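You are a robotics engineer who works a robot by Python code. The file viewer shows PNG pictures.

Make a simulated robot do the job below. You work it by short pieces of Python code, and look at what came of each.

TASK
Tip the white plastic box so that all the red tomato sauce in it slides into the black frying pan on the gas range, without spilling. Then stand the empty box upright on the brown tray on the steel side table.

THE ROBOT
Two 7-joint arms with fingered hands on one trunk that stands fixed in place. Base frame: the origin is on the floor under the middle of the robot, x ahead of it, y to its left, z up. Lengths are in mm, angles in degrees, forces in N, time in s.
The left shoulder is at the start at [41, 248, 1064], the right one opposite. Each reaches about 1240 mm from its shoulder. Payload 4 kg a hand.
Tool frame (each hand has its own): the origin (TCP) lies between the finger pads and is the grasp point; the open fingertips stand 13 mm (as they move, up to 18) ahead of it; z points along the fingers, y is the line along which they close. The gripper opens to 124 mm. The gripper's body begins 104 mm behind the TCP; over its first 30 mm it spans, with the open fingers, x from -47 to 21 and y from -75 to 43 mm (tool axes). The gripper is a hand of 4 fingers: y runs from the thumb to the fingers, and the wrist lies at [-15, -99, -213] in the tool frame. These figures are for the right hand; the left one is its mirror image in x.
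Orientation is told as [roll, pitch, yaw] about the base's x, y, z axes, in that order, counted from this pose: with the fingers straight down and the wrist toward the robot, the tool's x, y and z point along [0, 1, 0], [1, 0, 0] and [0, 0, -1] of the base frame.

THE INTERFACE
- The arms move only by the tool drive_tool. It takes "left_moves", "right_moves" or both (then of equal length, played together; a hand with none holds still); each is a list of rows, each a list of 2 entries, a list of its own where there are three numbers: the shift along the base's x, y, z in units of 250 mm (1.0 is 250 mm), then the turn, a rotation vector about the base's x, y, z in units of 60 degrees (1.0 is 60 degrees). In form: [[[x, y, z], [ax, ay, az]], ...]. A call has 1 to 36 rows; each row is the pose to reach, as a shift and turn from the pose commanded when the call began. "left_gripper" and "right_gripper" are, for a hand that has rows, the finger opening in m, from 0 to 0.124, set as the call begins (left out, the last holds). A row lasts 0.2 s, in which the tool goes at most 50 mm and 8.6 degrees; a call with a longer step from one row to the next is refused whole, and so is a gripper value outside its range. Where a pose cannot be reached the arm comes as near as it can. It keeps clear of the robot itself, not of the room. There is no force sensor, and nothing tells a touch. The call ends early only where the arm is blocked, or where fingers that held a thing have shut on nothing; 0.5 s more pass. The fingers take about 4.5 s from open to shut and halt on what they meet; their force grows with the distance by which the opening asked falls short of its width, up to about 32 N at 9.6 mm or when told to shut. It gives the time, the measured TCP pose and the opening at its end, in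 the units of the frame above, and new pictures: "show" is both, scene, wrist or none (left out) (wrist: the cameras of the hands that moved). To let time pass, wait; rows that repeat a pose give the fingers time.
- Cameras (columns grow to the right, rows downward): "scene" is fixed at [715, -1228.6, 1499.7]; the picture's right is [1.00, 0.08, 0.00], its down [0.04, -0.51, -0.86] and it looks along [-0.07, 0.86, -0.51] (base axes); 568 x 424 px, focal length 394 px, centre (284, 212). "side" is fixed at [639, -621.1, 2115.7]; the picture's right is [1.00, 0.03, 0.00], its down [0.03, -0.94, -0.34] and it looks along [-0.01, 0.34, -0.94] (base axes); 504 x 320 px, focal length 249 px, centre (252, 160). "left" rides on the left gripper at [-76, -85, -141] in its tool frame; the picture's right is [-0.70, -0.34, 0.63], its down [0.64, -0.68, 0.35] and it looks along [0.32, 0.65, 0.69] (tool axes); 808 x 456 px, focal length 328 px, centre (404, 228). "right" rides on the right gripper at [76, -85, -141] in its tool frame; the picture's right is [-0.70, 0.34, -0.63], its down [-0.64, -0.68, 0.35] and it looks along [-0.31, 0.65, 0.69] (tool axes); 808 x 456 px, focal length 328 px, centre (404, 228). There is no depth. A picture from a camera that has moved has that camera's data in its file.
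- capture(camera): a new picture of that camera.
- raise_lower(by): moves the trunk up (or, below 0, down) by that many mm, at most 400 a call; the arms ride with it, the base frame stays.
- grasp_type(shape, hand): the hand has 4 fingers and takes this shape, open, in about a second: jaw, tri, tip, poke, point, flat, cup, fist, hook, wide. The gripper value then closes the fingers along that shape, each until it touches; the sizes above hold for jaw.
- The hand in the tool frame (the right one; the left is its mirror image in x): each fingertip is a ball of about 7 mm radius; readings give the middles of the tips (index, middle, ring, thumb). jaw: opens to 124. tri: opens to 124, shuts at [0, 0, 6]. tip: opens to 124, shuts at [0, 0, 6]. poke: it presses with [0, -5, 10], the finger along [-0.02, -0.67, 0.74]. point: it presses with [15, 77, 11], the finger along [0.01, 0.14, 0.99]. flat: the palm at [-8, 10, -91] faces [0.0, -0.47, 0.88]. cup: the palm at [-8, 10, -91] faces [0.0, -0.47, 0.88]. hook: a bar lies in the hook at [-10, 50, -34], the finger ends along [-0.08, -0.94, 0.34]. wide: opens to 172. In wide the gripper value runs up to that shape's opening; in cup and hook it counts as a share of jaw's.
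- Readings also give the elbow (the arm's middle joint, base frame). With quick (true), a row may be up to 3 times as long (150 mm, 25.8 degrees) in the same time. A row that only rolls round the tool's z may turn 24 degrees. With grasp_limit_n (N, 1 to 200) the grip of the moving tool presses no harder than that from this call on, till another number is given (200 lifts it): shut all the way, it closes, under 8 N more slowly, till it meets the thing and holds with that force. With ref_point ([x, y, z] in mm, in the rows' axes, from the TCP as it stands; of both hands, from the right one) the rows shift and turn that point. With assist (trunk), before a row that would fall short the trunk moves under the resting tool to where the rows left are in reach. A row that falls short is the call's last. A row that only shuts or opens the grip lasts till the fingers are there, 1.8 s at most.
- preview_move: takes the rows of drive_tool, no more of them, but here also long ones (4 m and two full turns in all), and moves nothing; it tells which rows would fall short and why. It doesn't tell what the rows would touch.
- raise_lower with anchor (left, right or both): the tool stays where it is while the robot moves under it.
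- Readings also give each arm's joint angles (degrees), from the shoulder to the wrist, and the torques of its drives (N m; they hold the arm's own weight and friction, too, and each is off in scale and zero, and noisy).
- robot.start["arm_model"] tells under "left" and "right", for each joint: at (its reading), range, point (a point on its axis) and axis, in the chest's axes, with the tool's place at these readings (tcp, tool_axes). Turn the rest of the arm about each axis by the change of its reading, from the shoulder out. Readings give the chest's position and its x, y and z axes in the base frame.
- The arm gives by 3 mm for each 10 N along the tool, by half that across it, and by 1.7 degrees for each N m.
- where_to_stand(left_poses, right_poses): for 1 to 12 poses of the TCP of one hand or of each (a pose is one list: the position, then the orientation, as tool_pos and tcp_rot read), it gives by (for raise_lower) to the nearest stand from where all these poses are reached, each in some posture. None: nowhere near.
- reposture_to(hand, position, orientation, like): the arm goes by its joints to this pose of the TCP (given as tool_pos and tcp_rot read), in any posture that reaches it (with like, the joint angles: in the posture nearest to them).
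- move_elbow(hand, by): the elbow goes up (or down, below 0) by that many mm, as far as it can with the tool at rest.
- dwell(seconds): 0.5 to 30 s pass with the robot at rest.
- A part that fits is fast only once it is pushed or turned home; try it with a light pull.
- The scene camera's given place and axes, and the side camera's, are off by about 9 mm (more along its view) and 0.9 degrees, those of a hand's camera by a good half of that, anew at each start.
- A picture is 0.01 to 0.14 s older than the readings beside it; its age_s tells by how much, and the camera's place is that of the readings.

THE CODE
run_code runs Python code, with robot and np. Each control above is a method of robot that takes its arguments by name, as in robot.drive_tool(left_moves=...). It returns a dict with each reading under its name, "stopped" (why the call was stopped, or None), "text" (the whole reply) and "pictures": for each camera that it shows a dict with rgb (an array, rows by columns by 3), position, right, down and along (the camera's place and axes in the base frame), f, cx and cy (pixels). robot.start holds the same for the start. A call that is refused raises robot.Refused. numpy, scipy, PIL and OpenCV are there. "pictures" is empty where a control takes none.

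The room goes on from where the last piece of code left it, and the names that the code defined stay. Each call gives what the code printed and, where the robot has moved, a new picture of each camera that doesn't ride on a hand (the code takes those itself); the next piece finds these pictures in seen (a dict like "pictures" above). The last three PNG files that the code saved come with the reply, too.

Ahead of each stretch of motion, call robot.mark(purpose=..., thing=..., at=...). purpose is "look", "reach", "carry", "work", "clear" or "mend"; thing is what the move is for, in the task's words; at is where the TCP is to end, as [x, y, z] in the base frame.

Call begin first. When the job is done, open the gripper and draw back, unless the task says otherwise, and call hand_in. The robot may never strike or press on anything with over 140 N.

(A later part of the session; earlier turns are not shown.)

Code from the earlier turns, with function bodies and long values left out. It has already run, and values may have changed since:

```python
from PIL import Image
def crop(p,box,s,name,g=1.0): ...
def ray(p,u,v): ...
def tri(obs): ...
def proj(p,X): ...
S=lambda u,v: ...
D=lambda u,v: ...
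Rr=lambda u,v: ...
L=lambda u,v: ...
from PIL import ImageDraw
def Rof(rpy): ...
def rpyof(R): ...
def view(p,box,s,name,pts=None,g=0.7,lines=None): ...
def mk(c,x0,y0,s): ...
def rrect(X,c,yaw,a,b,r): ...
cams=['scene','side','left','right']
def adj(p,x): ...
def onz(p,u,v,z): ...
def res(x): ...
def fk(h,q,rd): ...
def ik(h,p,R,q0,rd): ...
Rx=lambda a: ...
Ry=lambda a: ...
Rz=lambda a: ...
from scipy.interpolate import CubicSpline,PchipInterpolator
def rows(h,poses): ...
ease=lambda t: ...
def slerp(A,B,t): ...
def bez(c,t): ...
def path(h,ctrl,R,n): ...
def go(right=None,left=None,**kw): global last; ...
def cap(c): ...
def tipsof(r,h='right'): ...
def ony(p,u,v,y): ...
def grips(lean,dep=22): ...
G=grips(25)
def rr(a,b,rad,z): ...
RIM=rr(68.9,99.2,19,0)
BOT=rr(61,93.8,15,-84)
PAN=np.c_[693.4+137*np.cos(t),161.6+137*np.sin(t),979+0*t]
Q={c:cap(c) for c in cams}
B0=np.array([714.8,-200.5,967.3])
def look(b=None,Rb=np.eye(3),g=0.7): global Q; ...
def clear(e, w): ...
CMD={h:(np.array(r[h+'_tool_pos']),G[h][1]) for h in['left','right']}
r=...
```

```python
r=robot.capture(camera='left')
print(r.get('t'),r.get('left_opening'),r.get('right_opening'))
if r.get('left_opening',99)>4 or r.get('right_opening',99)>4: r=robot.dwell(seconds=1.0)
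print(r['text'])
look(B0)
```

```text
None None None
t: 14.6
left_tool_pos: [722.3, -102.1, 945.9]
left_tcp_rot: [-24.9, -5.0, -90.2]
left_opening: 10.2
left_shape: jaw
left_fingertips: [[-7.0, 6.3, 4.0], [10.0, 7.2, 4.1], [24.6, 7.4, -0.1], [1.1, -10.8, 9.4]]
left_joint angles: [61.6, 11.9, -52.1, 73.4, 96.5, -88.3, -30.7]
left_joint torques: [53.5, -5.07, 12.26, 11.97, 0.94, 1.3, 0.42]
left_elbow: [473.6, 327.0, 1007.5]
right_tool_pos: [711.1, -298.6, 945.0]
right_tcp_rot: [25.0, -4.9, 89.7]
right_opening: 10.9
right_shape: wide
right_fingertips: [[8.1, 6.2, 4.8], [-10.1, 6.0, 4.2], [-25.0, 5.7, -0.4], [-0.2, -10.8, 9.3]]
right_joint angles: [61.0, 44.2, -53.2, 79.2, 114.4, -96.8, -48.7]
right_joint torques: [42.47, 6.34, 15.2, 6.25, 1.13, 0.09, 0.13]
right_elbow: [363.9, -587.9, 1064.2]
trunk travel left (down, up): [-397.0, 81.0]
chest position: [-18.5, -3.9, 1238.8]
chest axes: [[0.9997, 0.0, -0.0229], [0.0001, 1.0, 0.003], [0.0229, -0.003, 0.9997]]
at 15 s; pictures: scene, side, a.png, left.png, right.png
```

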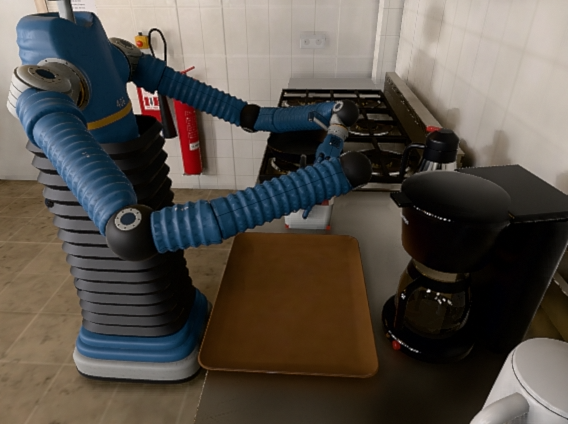

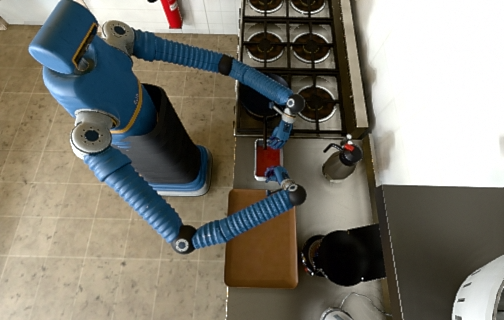

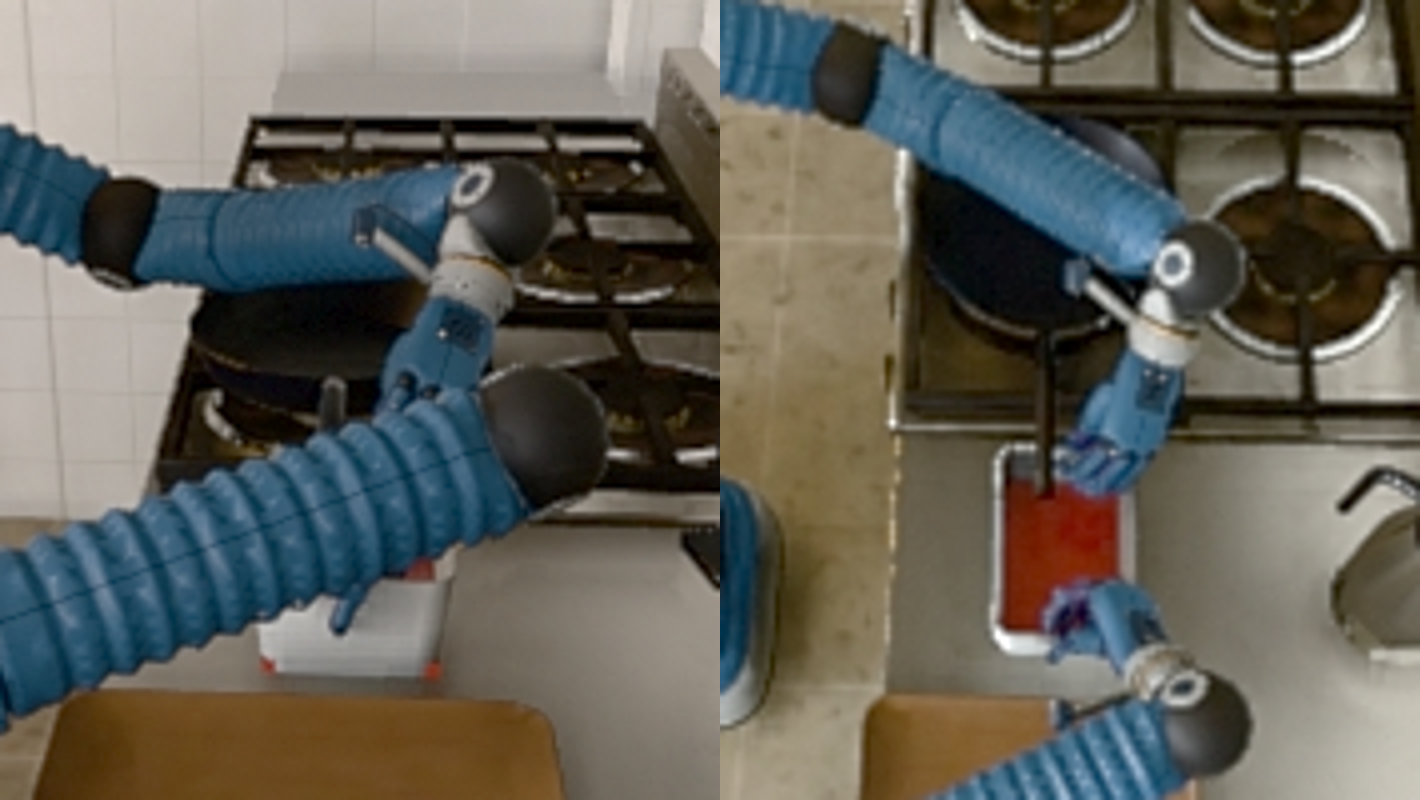

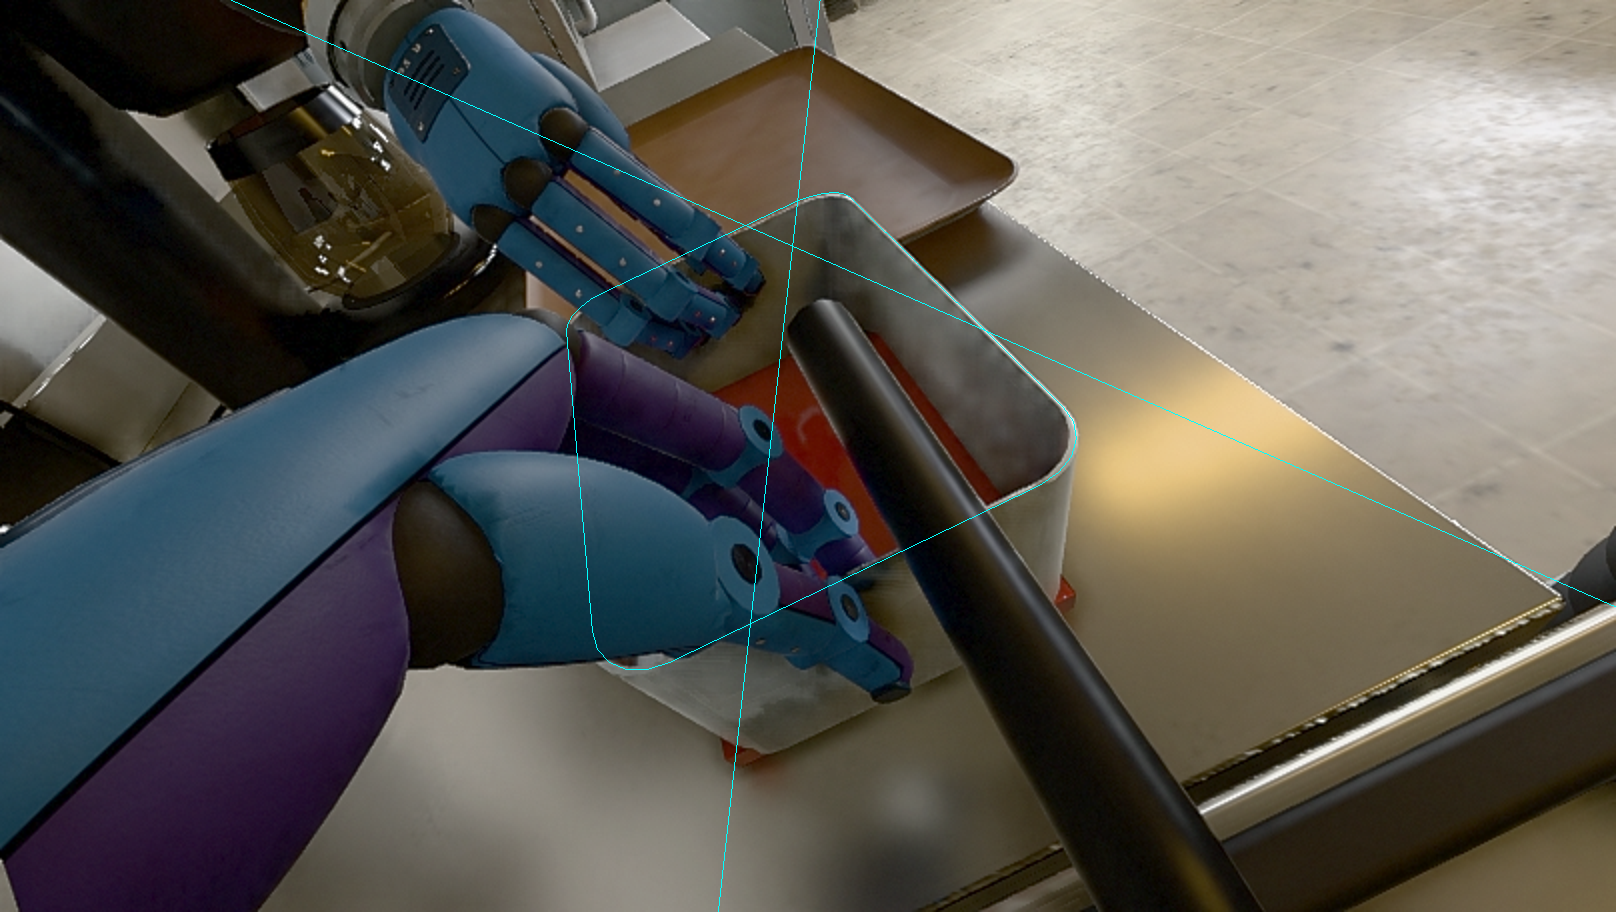

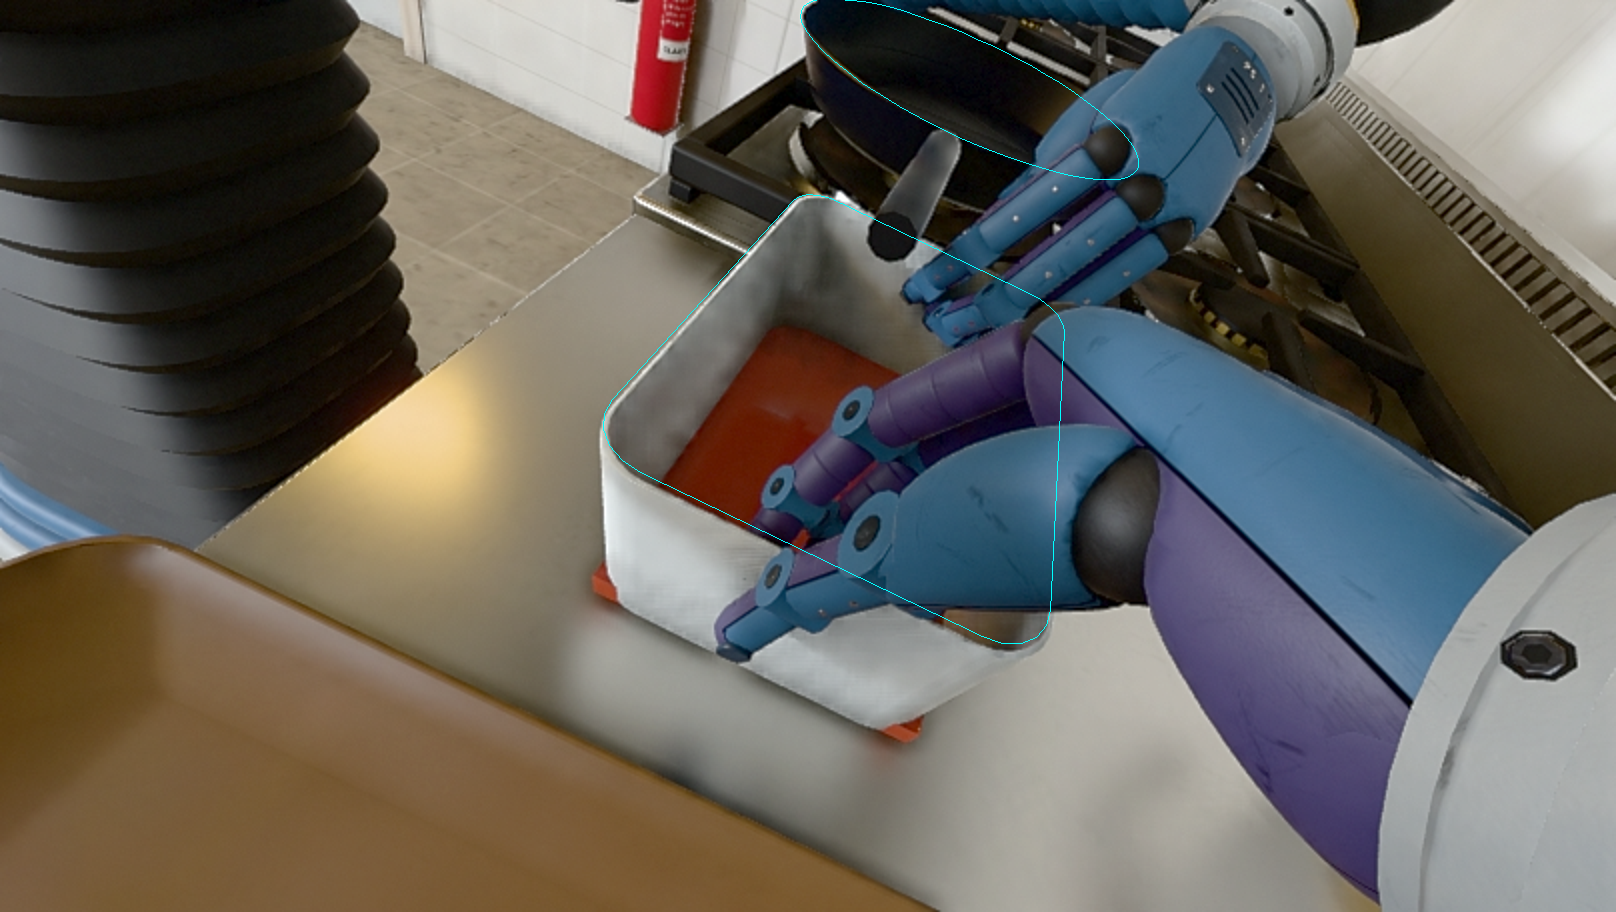

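```python
p,R,J=fk('left',r['left_joint angles'],r);a=(J[4]-J[5]);a/=np.linalg.norm(a)
print(J[3],J[4],J[5],J[5]+a*480,clear(J[5]+a*480,J[5]))
G={h:(CMD[h][0]-B0,CMD[h][1]) for h in G}
def both(seq): return {h:[(b+Rb@G[h][0],Rb@G[h][1]) for b,Rb in seq] for h in G}
def prev(seq):
    m=both(seq);print(robot.preview_move(right_moves=rows('right',m['right']),left_moves=rows('left',m['left']))['text'])
K=np.array([[0,0,0,0],[2,2,-1,4.5],[6,40,-6,5.5],[9,72,-10,6.5],[11,82,-10,25],[14,84,-8,85],[17,82,30,130],[21,75,165,140],[25,65,305,130],[28,60,356,122],[29,59,361,121]])
f=PchipInterpolator(K[:,0],K[:,1:])
carry=[(B0+f(i),np.eye(3)) for i in range(1,30)]
print(np.array([c[0] for c in carry]).round(0).tolist())
prev(carry)
```

```text
[ 475.34  325.9  1006.16] [ 603.27  236.52 1030.38] [ 821.38   14.19 1127.75] [500.55 341.23 984.53] [ -7.  14. 178. 505.]
[[715.0, -201.0, 970.0], [717.0, -202.0, 972.0], [722.0, -202.0, 972.0], [732.0, -204.0, 972.0], [744.0, -205.0, 973.0], [755.0, -206.0, 973.0], [766.0, -208.0, 973.0], [778.0, -210.0, 973.0], [787.0, -210.0, 974.0], [793.0, -210.0, 980.0], [797.0, -210.0, 992.0], [798.0, -210.0, 1010.0], [799.0, -210.0, 1032.0], [799.0, -208.0, 1052.0], [798.0, -202.0, 1071.0], [798.0, -188.0, 1087.0], [797.0, -170.0, 1097.0], [796.0, -146.0, 1101.0], [794.0, -111.0, 1105.0], [792.0, -73.0, 1107.0], [790.0, -36.0, 1107.0], [787.0, 1.0, 1106.0], [785.0, 40.0, 1104.0], [782.0, 76.0, 1100.0], [780.0, 104.0, 1097.0], [778.0, 126.0, 1094.0], [776.0, 144.0, 1091.0], [775.0, 156.0, 1089.0], [774.0, 160.0, 1088.0]]
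every row is in reach
left fingertips at the last pose, as now bent (base frame): [[772.0, 252.0, 1065.0], [788.0, 250.0, 1058.0], [803.0, 250.0, 1055.0], [777.0, 268.0, 1056.0]]
right fingertips at the last pose, as now bent (base frame): [[761.0, 70.0, 1066.0], [778.0, 70.0, 1058.0], [794.0, 71.0, 1056.0], [767.0, 54.0, 1057.0]]
at 15 s; pictures: scene, side
```

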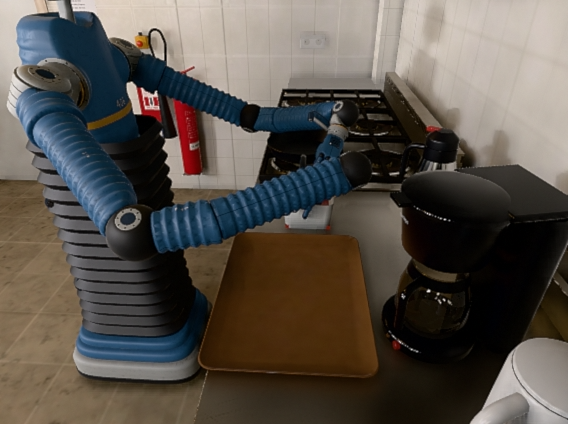

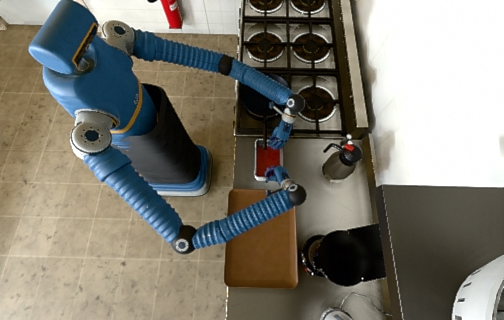

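```python
robot.mark(purpose='carry',thing='white plastic box',at=(carry[-1][0]+G['left'][0]).tolist())
r=robot.move_elbow(hand='left',by=60);print(r['text'])
def gap(h,q,rd):
    p,R,J=fk(h,q,rd);a=(J[4]-J[5]);a/=np.linalg.norm(a);return clear(J[5]+a*480,J[5])
print(gap('left',r['left_joint angles'],r))
look(B0)
view(Q['side'],(220,60,320,200),8,'a.png',lines=[PAN,B0+RIM],pts=[[694.5,-164.7,993.6]],g=0.6)
```

```text
t: 15.6
left_tool_pos: [721.6, -102.3, 944.8]
left_tcp_rot: [-24.9, -5.0, -89.8]
left_opening: 8.9
left_shape: jaw
left_fingertips: [[-10.9, 5.0, 4.0], [7.8, 6.5, 4.9], [26.1, 5.7, -0.5], [-1.4, -11.4, 8.9]]
left_joint angles: [68.1, 15.9, -64.4, 73.6, 106.8, -80.1, -32.2]
left_joint torques: [66.32, -4.4, 14.21, 12.51, 1.54, 0.47, 0.37]
left_elbow: [491.6, 360.1, 1056.6]
right_tool_pos: [710.8, -298.4, 945.2]
right_tcp_rot: [25.1, -5.4, 89.8]
right_opening: 11.1
right_shape: wide
right_fingertips: [[7.4, 6.1, 4.0], [-10.1, 6.0, 4.2], [-26.3, 6.0, -1.2], [-0.8, -10.9, 9.2]]
right_joint angles: [60.9, 44.2, -53.0, 79.1, 114.7, -96.9, -49.1]
right_joint torques: [41.92, 7.24, 15.22, 6.15, 0.99, 0.62, 0.03]
right_elbow: [363.5, -589.3, 1063.3]
trunk travel left (down, up): [-397.0, 81.0]
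chest position: [-18.9, -2.6, 1239.4]
chest axes: [[0.9997, 0.0001, -0.0232], [0.0, 1.0, 0.0024], [0.0232, -0.0024, 0.9997]]
[ 36.  62. 182. 506.]
at 16 s; pictures: scene, side, left.png, right.png, a.png
```

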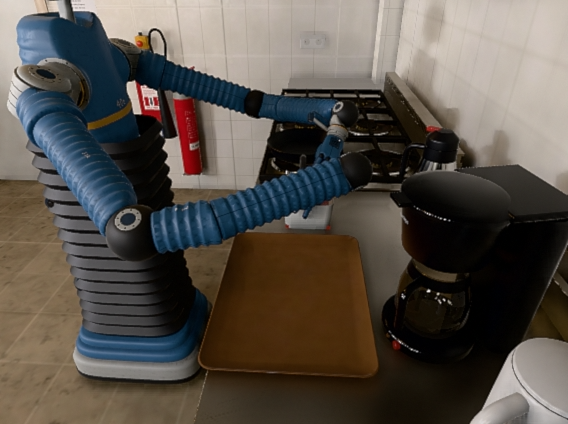

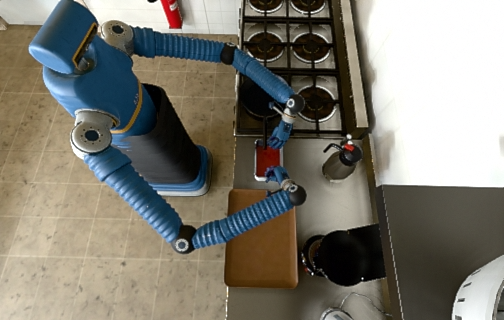

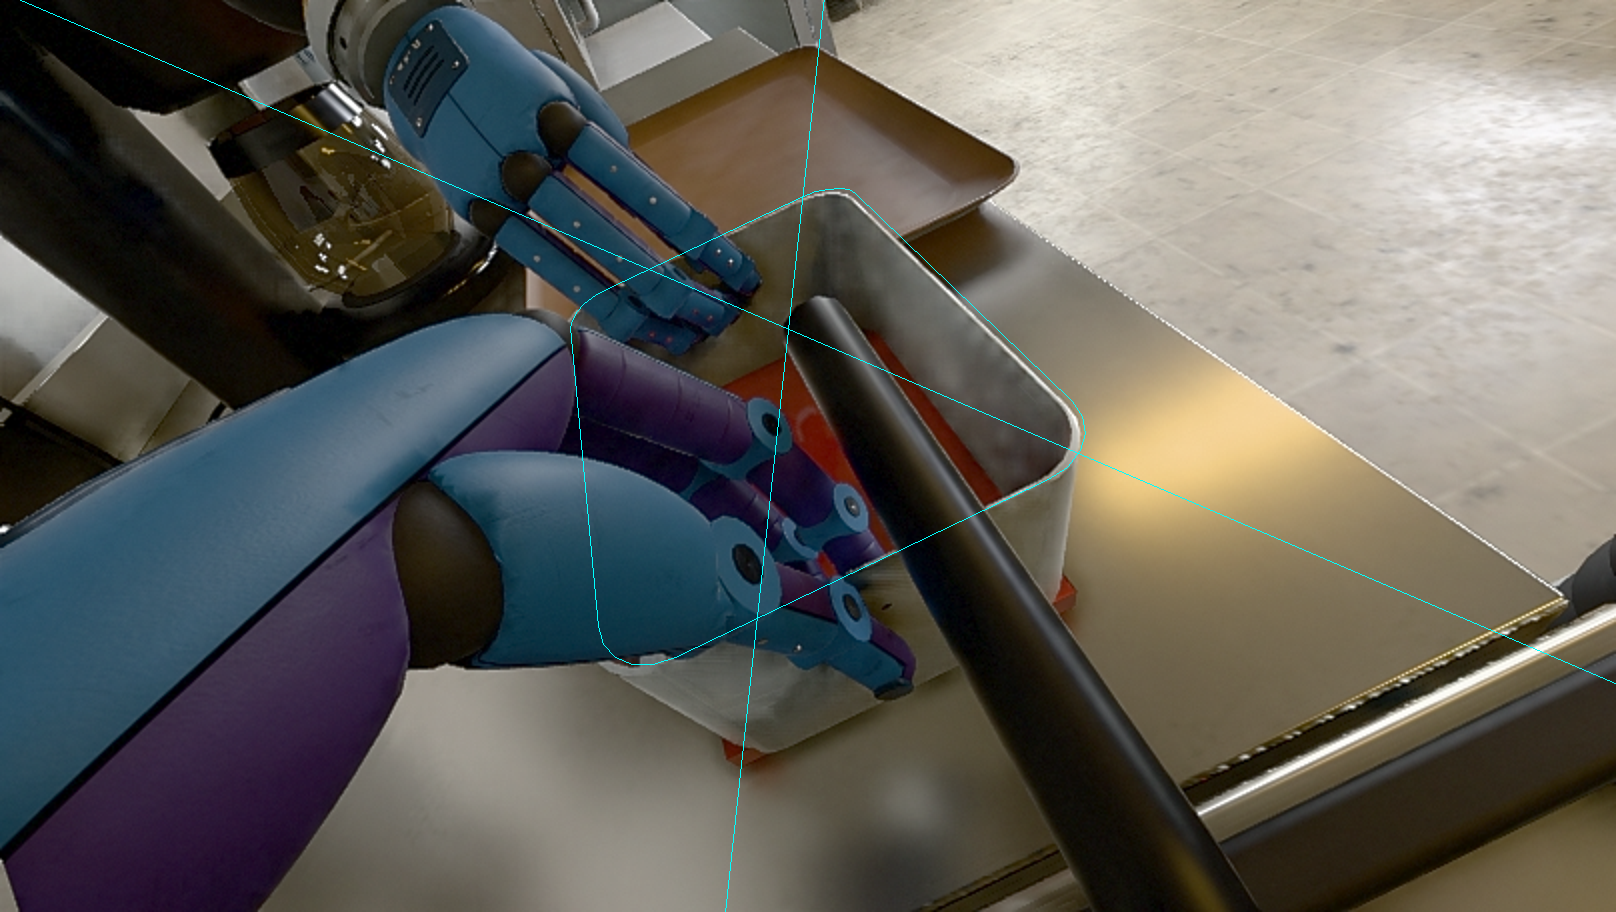

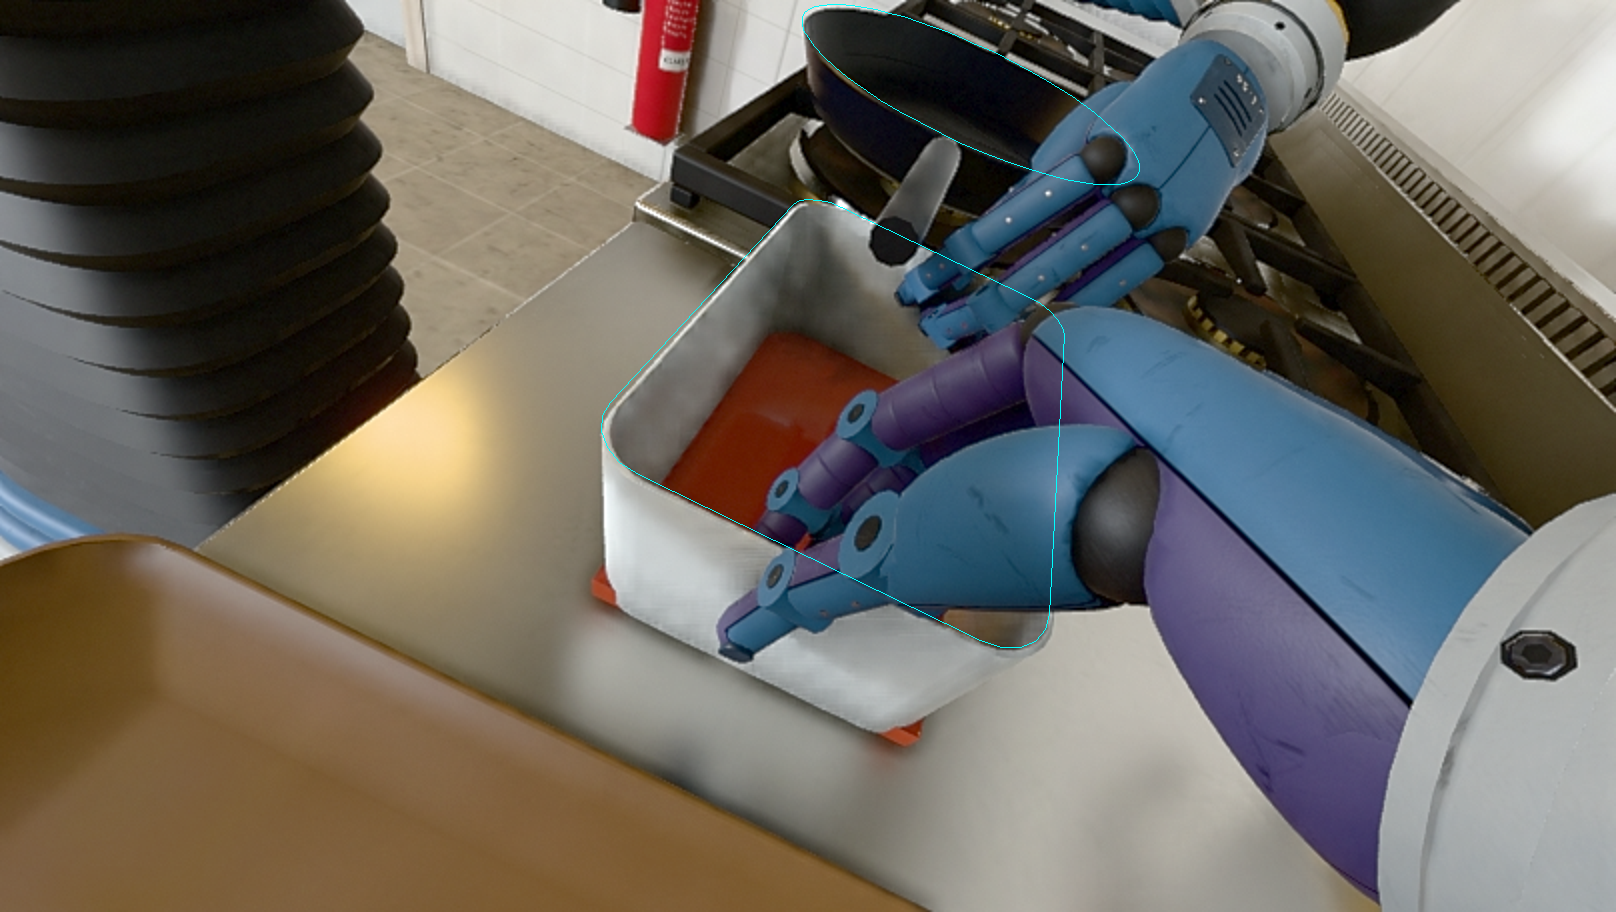

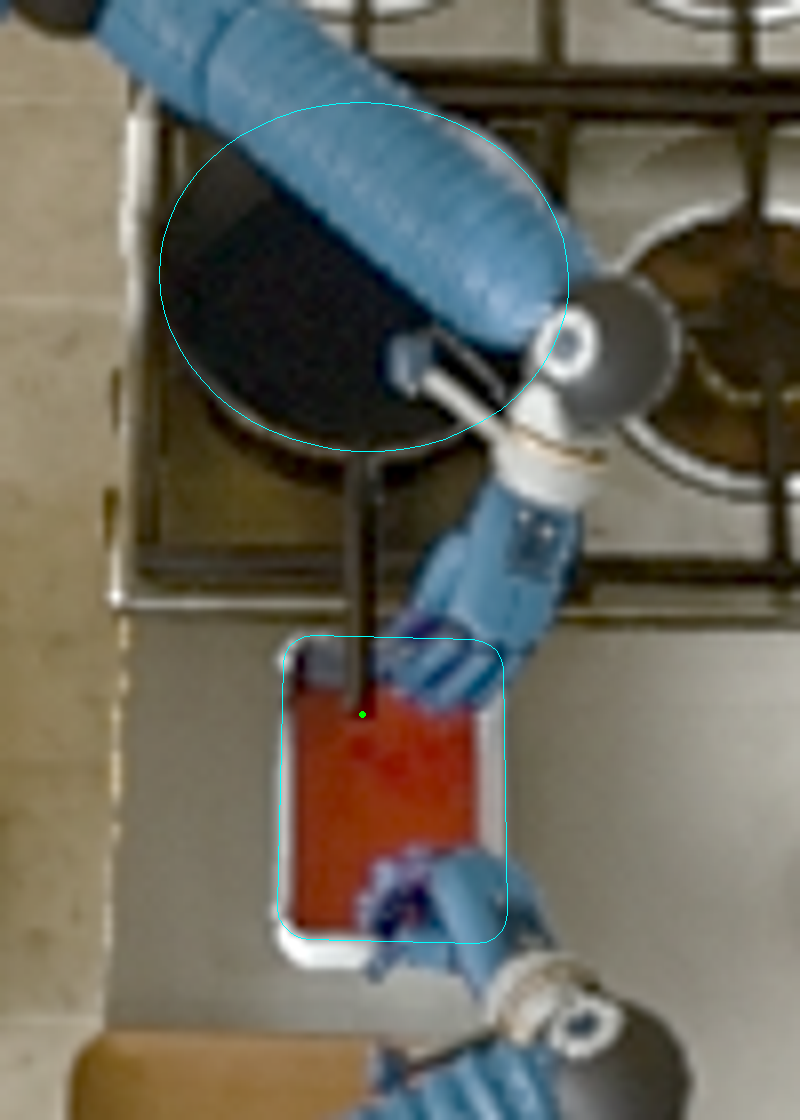

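```python
LIP=np.array([-68.9,0,0])
TH=[0,20,45,60,75,90,110,125,140]
fx=PchipInterpolator(TH,[705,708,710,710,708,705,700,698,698]);fz=PchipInterpolator(TH,[1088,1080,1058,1042,1024,1012,1012,1018,1035])
def pp(th):
    Rb=Ry(-th);return np.array([fx(th),161,fz(th)])-Rb@LIP,Rb
for th in TH:
    b,Rb=pp(th);print(th,'box low',(b+np.vstack([RIM,BOT])@Rb.T)[:,2].min().round(0),'cam',(b+Rb@G['right'][0]+Rb@G['right'][1]@[76,-85,-141]).round(0))
def sim(seq,rd):
    m=both(seq)
    for h in G:
        q=np.array(rd[h+'_joint angles']);off=fk(h,q,rd)[0]-rd[h+'_tool_pos']
        for p,R in m[h]:
            q,e=ik(h,p+off,R,q,rd);print(h,p.round(0),q.round(0),round(e),fk(h,q,rd)[2][3].round(0),gap(h,q,rd))
sim(carry[2::5]+[pp(t) for t in TH],r)
```

```text
0 box low 1004.0 cam [ 760.  -31. 1220.]
20 box low 1004.0 cam [ 715.  -31. 1223.]
45 box low 1004.0 cam [ 656.  -31. 1190.]
60 box low 1007.0 cam [ 623.  -31. 1156.]
75 box low 1010.0 cam [ 595.  -31. 1111.]
90 box low 1012.0 cam [ 573.  -31. 1067.]
110 box low 1012.0 cam [ 557.  -31. 1019.]
125 box low 1018.0 cam [558. -31. 987.]
140 box low 1035.0 cam [571. -31. 969.]
right [ 717. -299.  950.] [ 63.  44. -55.  78. 115. -97. -49.] 0 [ 374. -587. 1073.] [423. 372. 127.  86.]
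right [ 773. -307.  951.] [  68.   39.  -59.   66.  114. -100.  -54.] 0 [ 413. -551. 1092.] [443. 379. 136.  61.]
right [ 794. -307. 1010.] [  74.   38.  -61.   62.  117. -103.  -53.] 0 [ 433. -539. 1129.] [469. 410. 173.  55.]
right [ 791. -243. 1079.] [  78.   35.  -62.   65.  120. -101.  -46.] 0 [ 452. -521. 1160.] [450. 408. 201. 105.]
right [ 780.  -57. 1081.] [ 79.  24. -65.  68. 118. -92. -36.] 0 [ 495. -434. 1157.] [322. 311. 193. 225.]
right [ 770.   58. 1067.] [ 80.  16. -67.  66. 116. -86. -33.] 0 [ 517. -362. 1153.] [249. 261. 189. 282.]
right [ 769.   64. 1066.] [ 80.  16. -67.  66. 116. -86. -33.] 0 [ 517. -359. 1154.] [246. 259. 189. 284.]
right [ 776.   64. 1081.] [ 81.  21. -68.  79. 104. -76. -35.] 0 [ 508. -400. 1166.] [272. 293. 205. 277.]
right [ 771.   64. 1088.] [ 80.  27. -69.  95.  84. -63. -34.] 0 [ 489. -450. 1162.] [271. 299. 203. 284.]
right [ 761.   64. 1087.] [ 78.  30. -70. 105.  68. -57. -30.] 0 [ 476. -474. 1147.] [252. 281. 189. 295.]
right [ 746.   64. 1080.] [ 74.  32. -70. 113.  48. -53. -27.] 0 [ 459. -491. 1113.] [220. 244. 156. 311.]
right [ 727.   64. 1076.] [ 67.  33. -70. 120.  28. -51. -25.] 0 [ 438. -499. 1066.] [188. 199. 111. 333.]
right [ 699.   64. 1080.] [ 57.  33. -68. 125.   1. -47. -26.] 0 [ 400. -501.  996.] [159. 141.  67. 372.]
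right [ 679.   64. 1083.] [ 49.  32. -67. 125. -20. -41. -27.] 0 [ 364. -497.  944.] [142. 102.  71. 410.]
right [ 663.   64. 1093.] [ 41.  31. -63. 124. -41. -31. -25.] 0 [ 324. -485.  893.] [129.  69.  68. 450.]
left [ 728. -105.  949.] [ 69.  15. -65.  72. 107. -81. -32.] 0 [ 496.  349. 1066.] [ 43.  72. 187. 498.]
left [ 784. -112.  951.] [ 72.  10. -65.  58. 108. -84. -39.] 0 [ 512.  301. 1089.] [ 55.  94. 186. 490.]
left [ 805. -112. 1009.] [ 77.   8. -64.  54. 110. -87. -38.] 0 [ 523.  286. 1127.] [ 93. 134. 242. 490.]
left [ 802.  -48. 1079.] [ 80.  14. -63.  59. 113. -91. -36.] 0 [ 522.  340. 1156.] [138. 165. 324. 555.]
left [ 791.  138. 1081.] [ 78.  29. -62.  67. 117. -97. -40.] 0 [ 479.  471. 1152.] [185. 164. 415. 741.]
left [ 781.  253. 1067.] [  77.   37.  -62.   67.  120. -100.  -46.] 0 [ 442.  536. 1154.] [223. 176. 486. 856.]
left [ 780.  258. 1065.] [  78.   38.  -64.   67.  121. -100.  -47.] 0 [ 439.  541. 1159.] [227. 182. 489. 861.]
left [ 786.  258. 1084.] [ 78.  44. -62.  80. 113. -88. -53.] 0 [ 407.  584. 1164.] [260. 199. 518. 864.]
left [ 779.  258. 1095.] [ 73.  52. -58.  97. 102. -70. -59.] 0 [ 350.  639. 1153.] [271. 213. 523. 873.]
left [ 767.  258. 1096.] [ 69.  57. -56. 107.  94. -58. -62.] 0 [ 308.  669. 1143.] [259. 221. 509. 883.]
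left [ 749.  258. 1091.] [ 63.  63. -55. 116.  83. -44. -63.] 0 [ 261.  696. 1134.] [229. 222. 484. 896.]
left [ 728.  258. 1087.] [ 55.  67. -53. 123.  67. -30. -60.] 0 [ 216.  715. 1122.] [198. 205. 455. 913.]
left [ 696.  258. 1090.] [ 30.  65. -34. 129.  40. -19. -57.] 0 [ 158.  712. 1049.] [169. 157. 422. 932.]
left [ 673.  258. 1093.] [ 15.  59. -22. 130.  28. -10. -64.] 0 [114. 686. 976.] [151. 116. 402. 942.]
left [ 655.  258. 1101.] [  7.  53. -17. 129.  20.   3. -72.] 0 [ 85. 657. 924.] [138.  80. 387. 944.]
at 16 s; pictures: none, as the robot has not moved
```

```python
def run(seq,**kw):
    m=both(seq);r=go(m['right'],m['left'],**kw)
    for h in G:print(h,'gap',gap(h,r[h+'_joint angles'],r))
    return r
robot.mark(purpose='carry',thing='white plastic box',at=(carry[-1][0]+G['right'][0]).tolist())
r=run(carry[:11])
look(carry[10][0])
```

```text
right want [ 792.3 -307.5  970.2] [25.  -3.7 90. ]
left want [ 803.1 -113.1  969.6] [-25.   -3.7 -90. ]
t: 18.2
left_tool_pos: [802.5, -113.2, 969.3]
left_tcp_rot: [-25.2, -5.1, -90.0]
left_opening: 10.5
left_shape: jaw
left_fingertips: [[-1.7, 7.1, 4.1], [8.8, 7.2, 5.2], [26.3, 7.1, 0.3], [2.3, -12.4, 7.3]]
left_joint angles: [73.9, 8.4, -64.1, 54.7, 109.1, -85.4, -40.6]
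left_joint torques: [75.68, -7.15, 12.66, 12.26, 1.23, 1.5, 0.65]
left_elbow: [514.8, 292.9, 1102.8]
right_tool_pos: [793.0, -308.2, 966.6]
right_tcp_rot: [25.1, -5.5, 89.7]
right_opening: 10.8
right_shape: wide
right_fingertips: [[8.9, 5.7, 4.5], [-10.1, 6.0, 4.2], [-24.9, 5.7, 0.1], [0.5, -9.8, 9.9]]
right_joint angles: [68.2, 36.4, -54.3, 61.6, 112.5, -102.9, -55.1]
right_joint torques: [49.79, 2.34, 13.9, 7.24, 1.47, 0.15, 0.2]
right_elbow: [422.3, -531.5, 1090.8]
left joints allow a turn about the tool's z of: [40.0, -180.0]
right joints allow a turn about the tool's z of: [220.0, -30.0]
trunk travel left (down, up): [-397.0, 81.0]
chest position: [-17.5, -2.9, 1240.0]
chest axes: [[0.9997, 0.0, -0.0239], [0.0001, 1.0, 0.0025], [0.0239, -0.0025, 0.9997]]
right gap [459. 393. 133.  51.]
left gap [ 67. 108. 204. 496.]
at 18 s; pictures: scene, side, a.png, left.png, right.png
```

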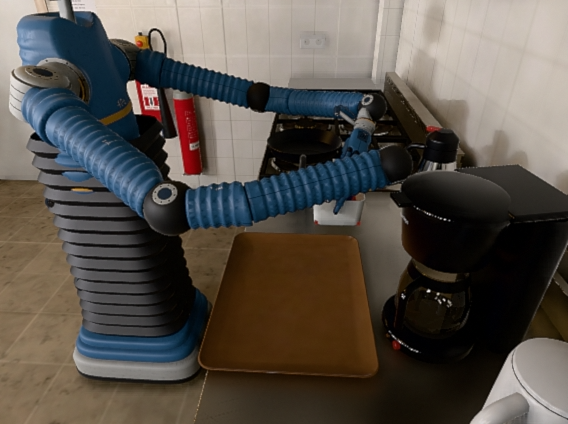

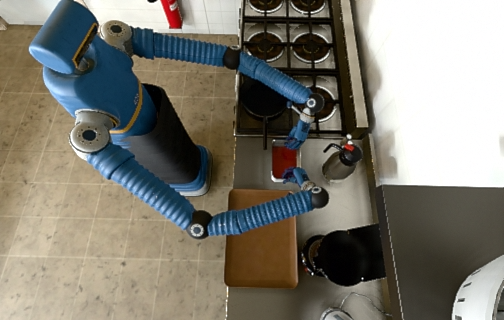

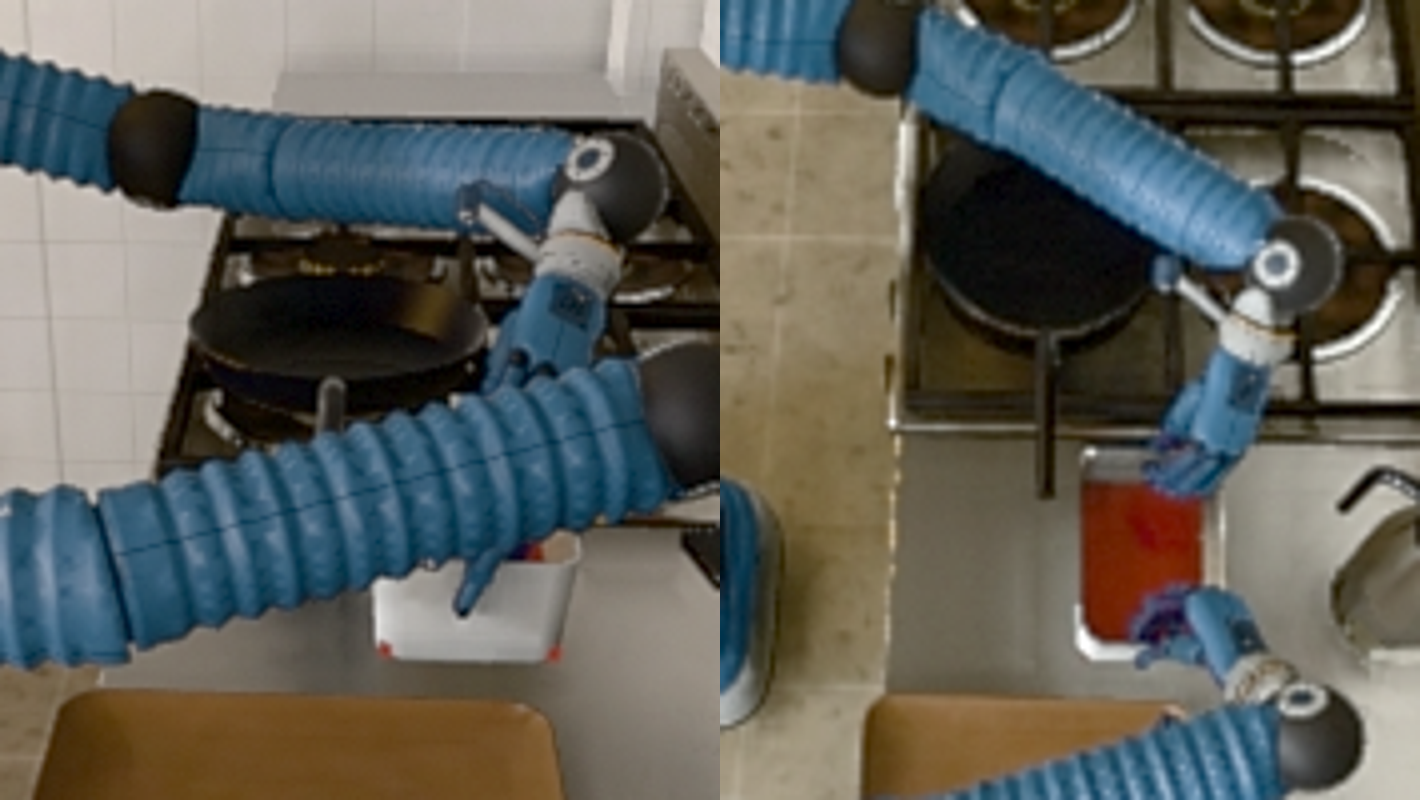

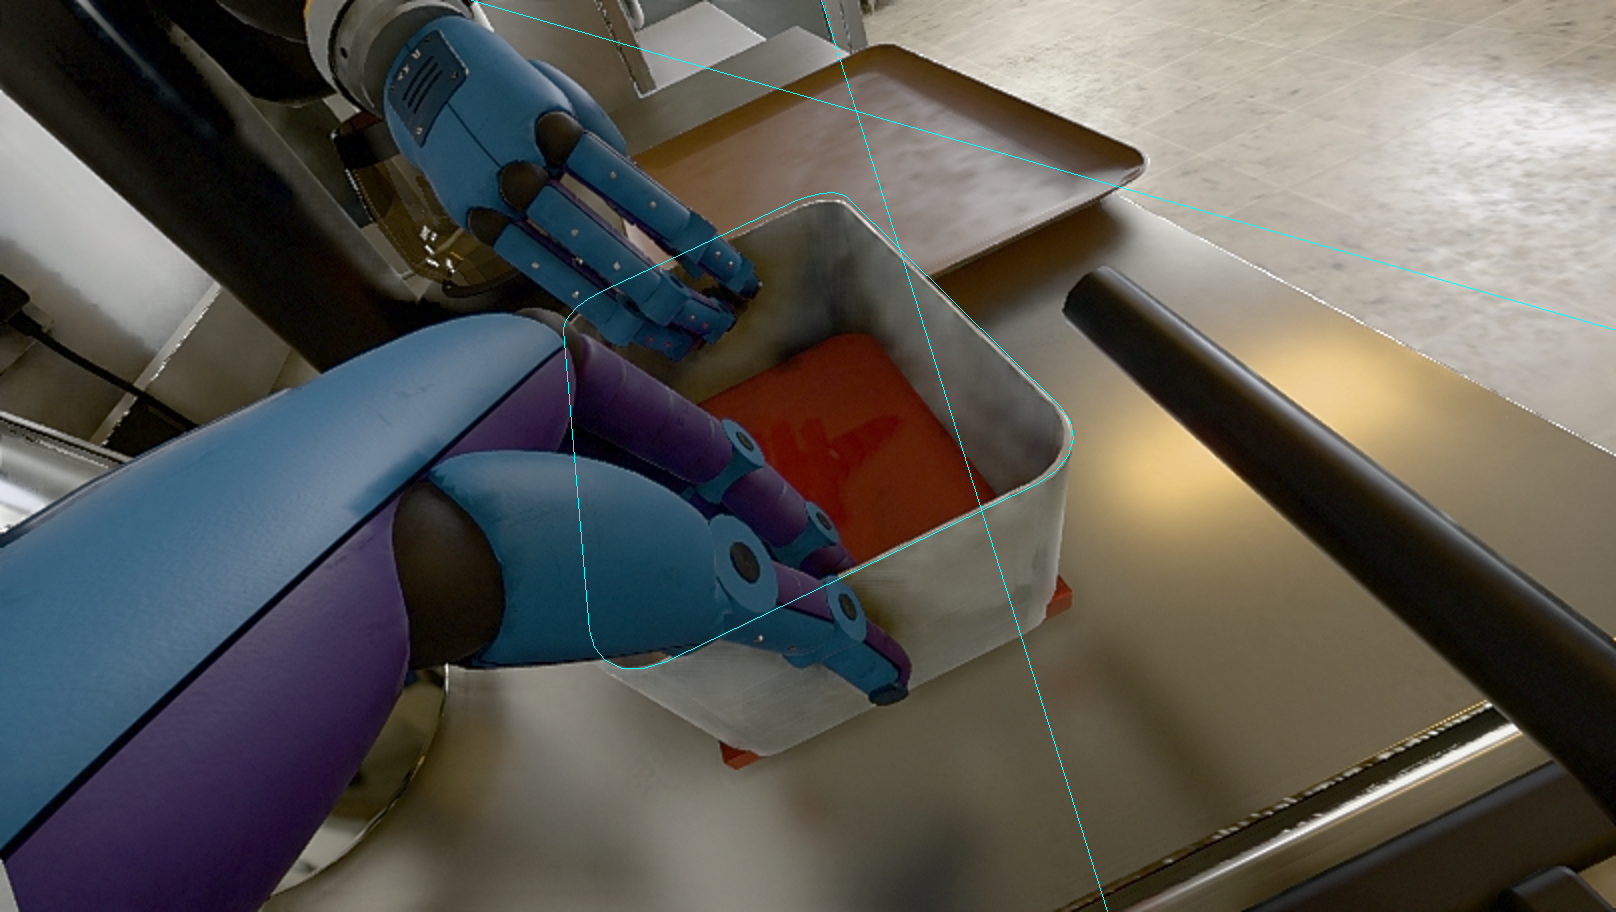

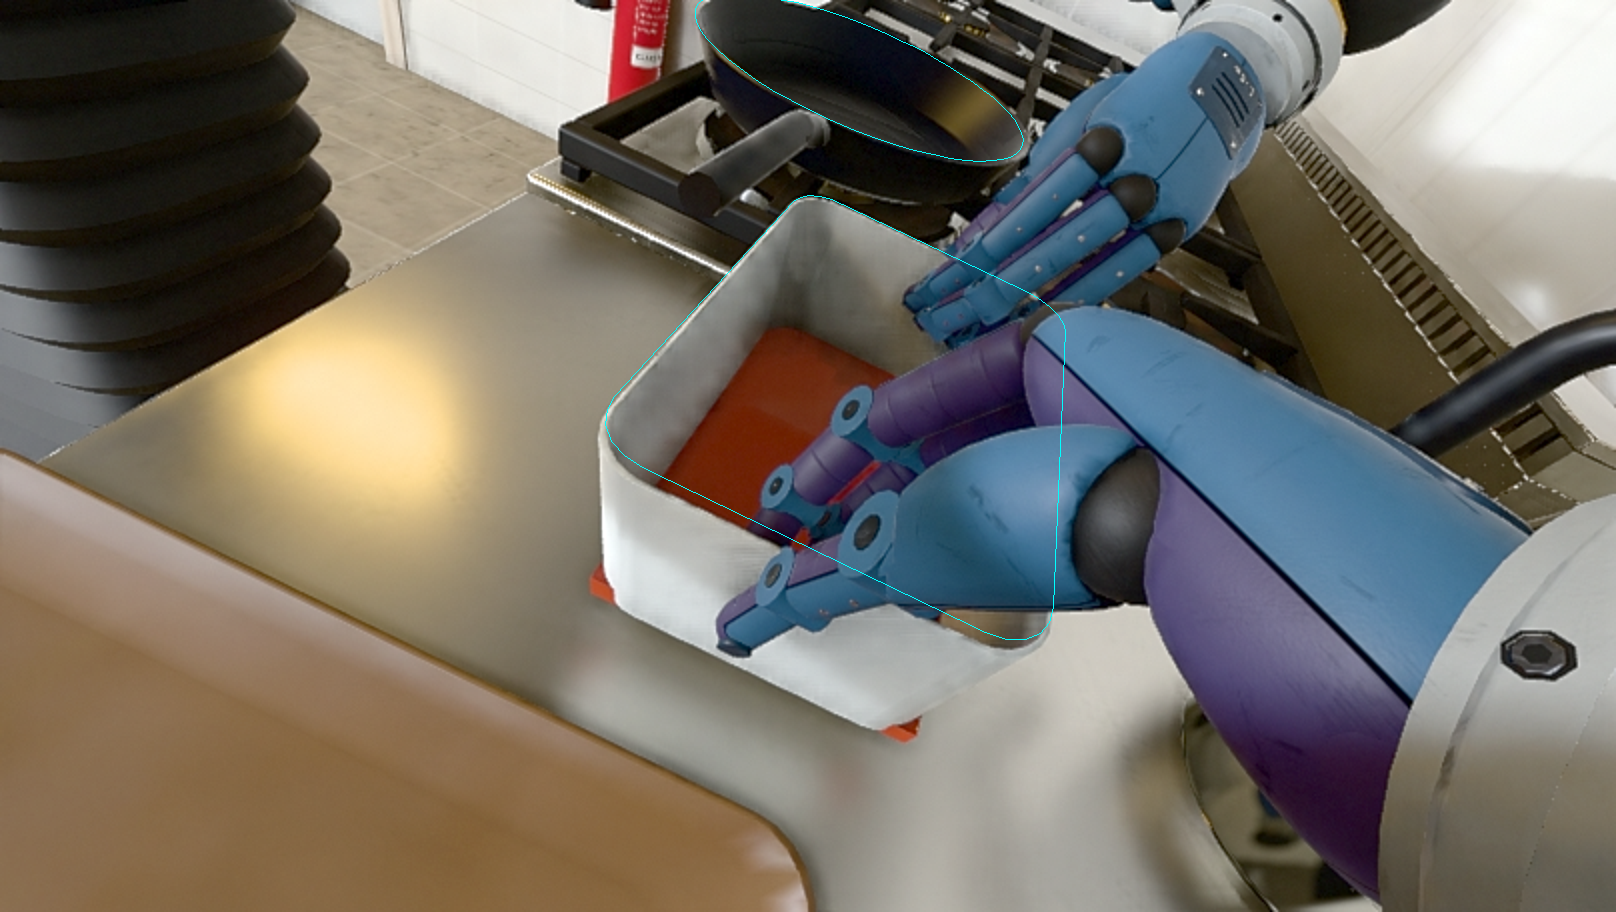

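```python
def view(p,box,s,name,pts=None,g=0.7,lines=None):
    a=(( p['rgb']/255.)**g*255).astype(np.uint8)
    im=Image.fromarray(a).crop(box);im=im.resize((im.width*s,im.height*s),Image.BICUBIC)
    d=ImageDraw.Draw(im)
    if pts is not None:
        for u,v in proj(p,np.array(pts)):
            x,y=(u-box[0])*s,(v-box[1])*s;d.ellipse([x-3,y-3,x+3,y+3],fill=(0,255,0))
    for l in lines or []:
        q=(proj(p,l)-box[:2])*s;ok=(l-p['position'])@p['along']>20
        for i in range(len(l)-1):
            if ok[i] and ok[i+1]:d.line([tuple(q[i]),tuple(q[i+1])],fill=(0,255,255),width=1)
    im.save(name)
seq=[(carry[10][0]+[0.5,0,6],np.eye(3))]+carry[11:-2]+[(pp(1)[0]+[1,-5,1],pp(1)[1])]+[pp(t) for t in(4,8,13,18,23,28,32,35)]
robot.mark(purpose='carry',thing='white plastic box',at=both(seq)['right'][-1][0].tolist())
r=run(seq)
look(*seq[-1])
```

```text
right want [ 774.98   64.   1086.78] [-10.06  -3.03  92.12]
left want [ 784.17  258.4  1092.48] [ 10.06  -3.03 -92.12]
t: 23.9
left_tool_pos: [784.3, 262.6, 1092.4]
left_tcp_rot: [10.0, -4.4, -92.7]
left_opening: 7.8
left_shape: jaw
left_fingertips: [[-7.0, 6.8, 5.3], [9.2, 7.9, 5.4], [26.3, 8.1, -0.3], [1.8, -10.1, 7.7]]
left_joint angles: [70.6, 46.7, -51.9, 90.0, 103.8, -80.6, -56.7]
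left_joint torques: [58.57, -0.96, 15.23, 10.14, 1.51, 2.32, 0.42]
left_elbow: [374.5, 608.9, 1130.2]
right_tool_pos: [776.9, 63.8, 1086.8]
right_tcp_rot: [-10.5, -4.3, 92.7]
right_opening: 9.7
right_shape: wide
right_fingertips: [[8.2, 6.4, 5.2], [-8.5, 6.5, 5.7], [-26.2, 8.0, 1.8], [-0.4, -10.9, 8.9]]
right_joint angles: [75.5, 23.0, -60.9, 89.1, 88.8, -71.8, -36.2]
right_joint torques: [49.32, -7.49, 16.94, 4.7, 1.15, 1.69, 0.15]
right_elbow: [488.7, -424.4, 1125.8]
left joints allow a turn about the tool's z of: [120.0, -210.0]
right joints allow a turn about the tool's z of: [190.0, -140.0]
trunk travel left (down, up): [-397.0, 81.0]
chest position: [-18.5, 2.4, 1239.7]
chest axes: [[0.9997, -0.0001, -0.0231], [0.0001, 1.0, -0.0019], [0.0231, 0.0019, 0.9997]]
right gap [269. 287. 166. 288.]
left gap [262. 178. 529. 877.]
at 24 s; pictures: scene, side, a.png, left.png, right.png
```

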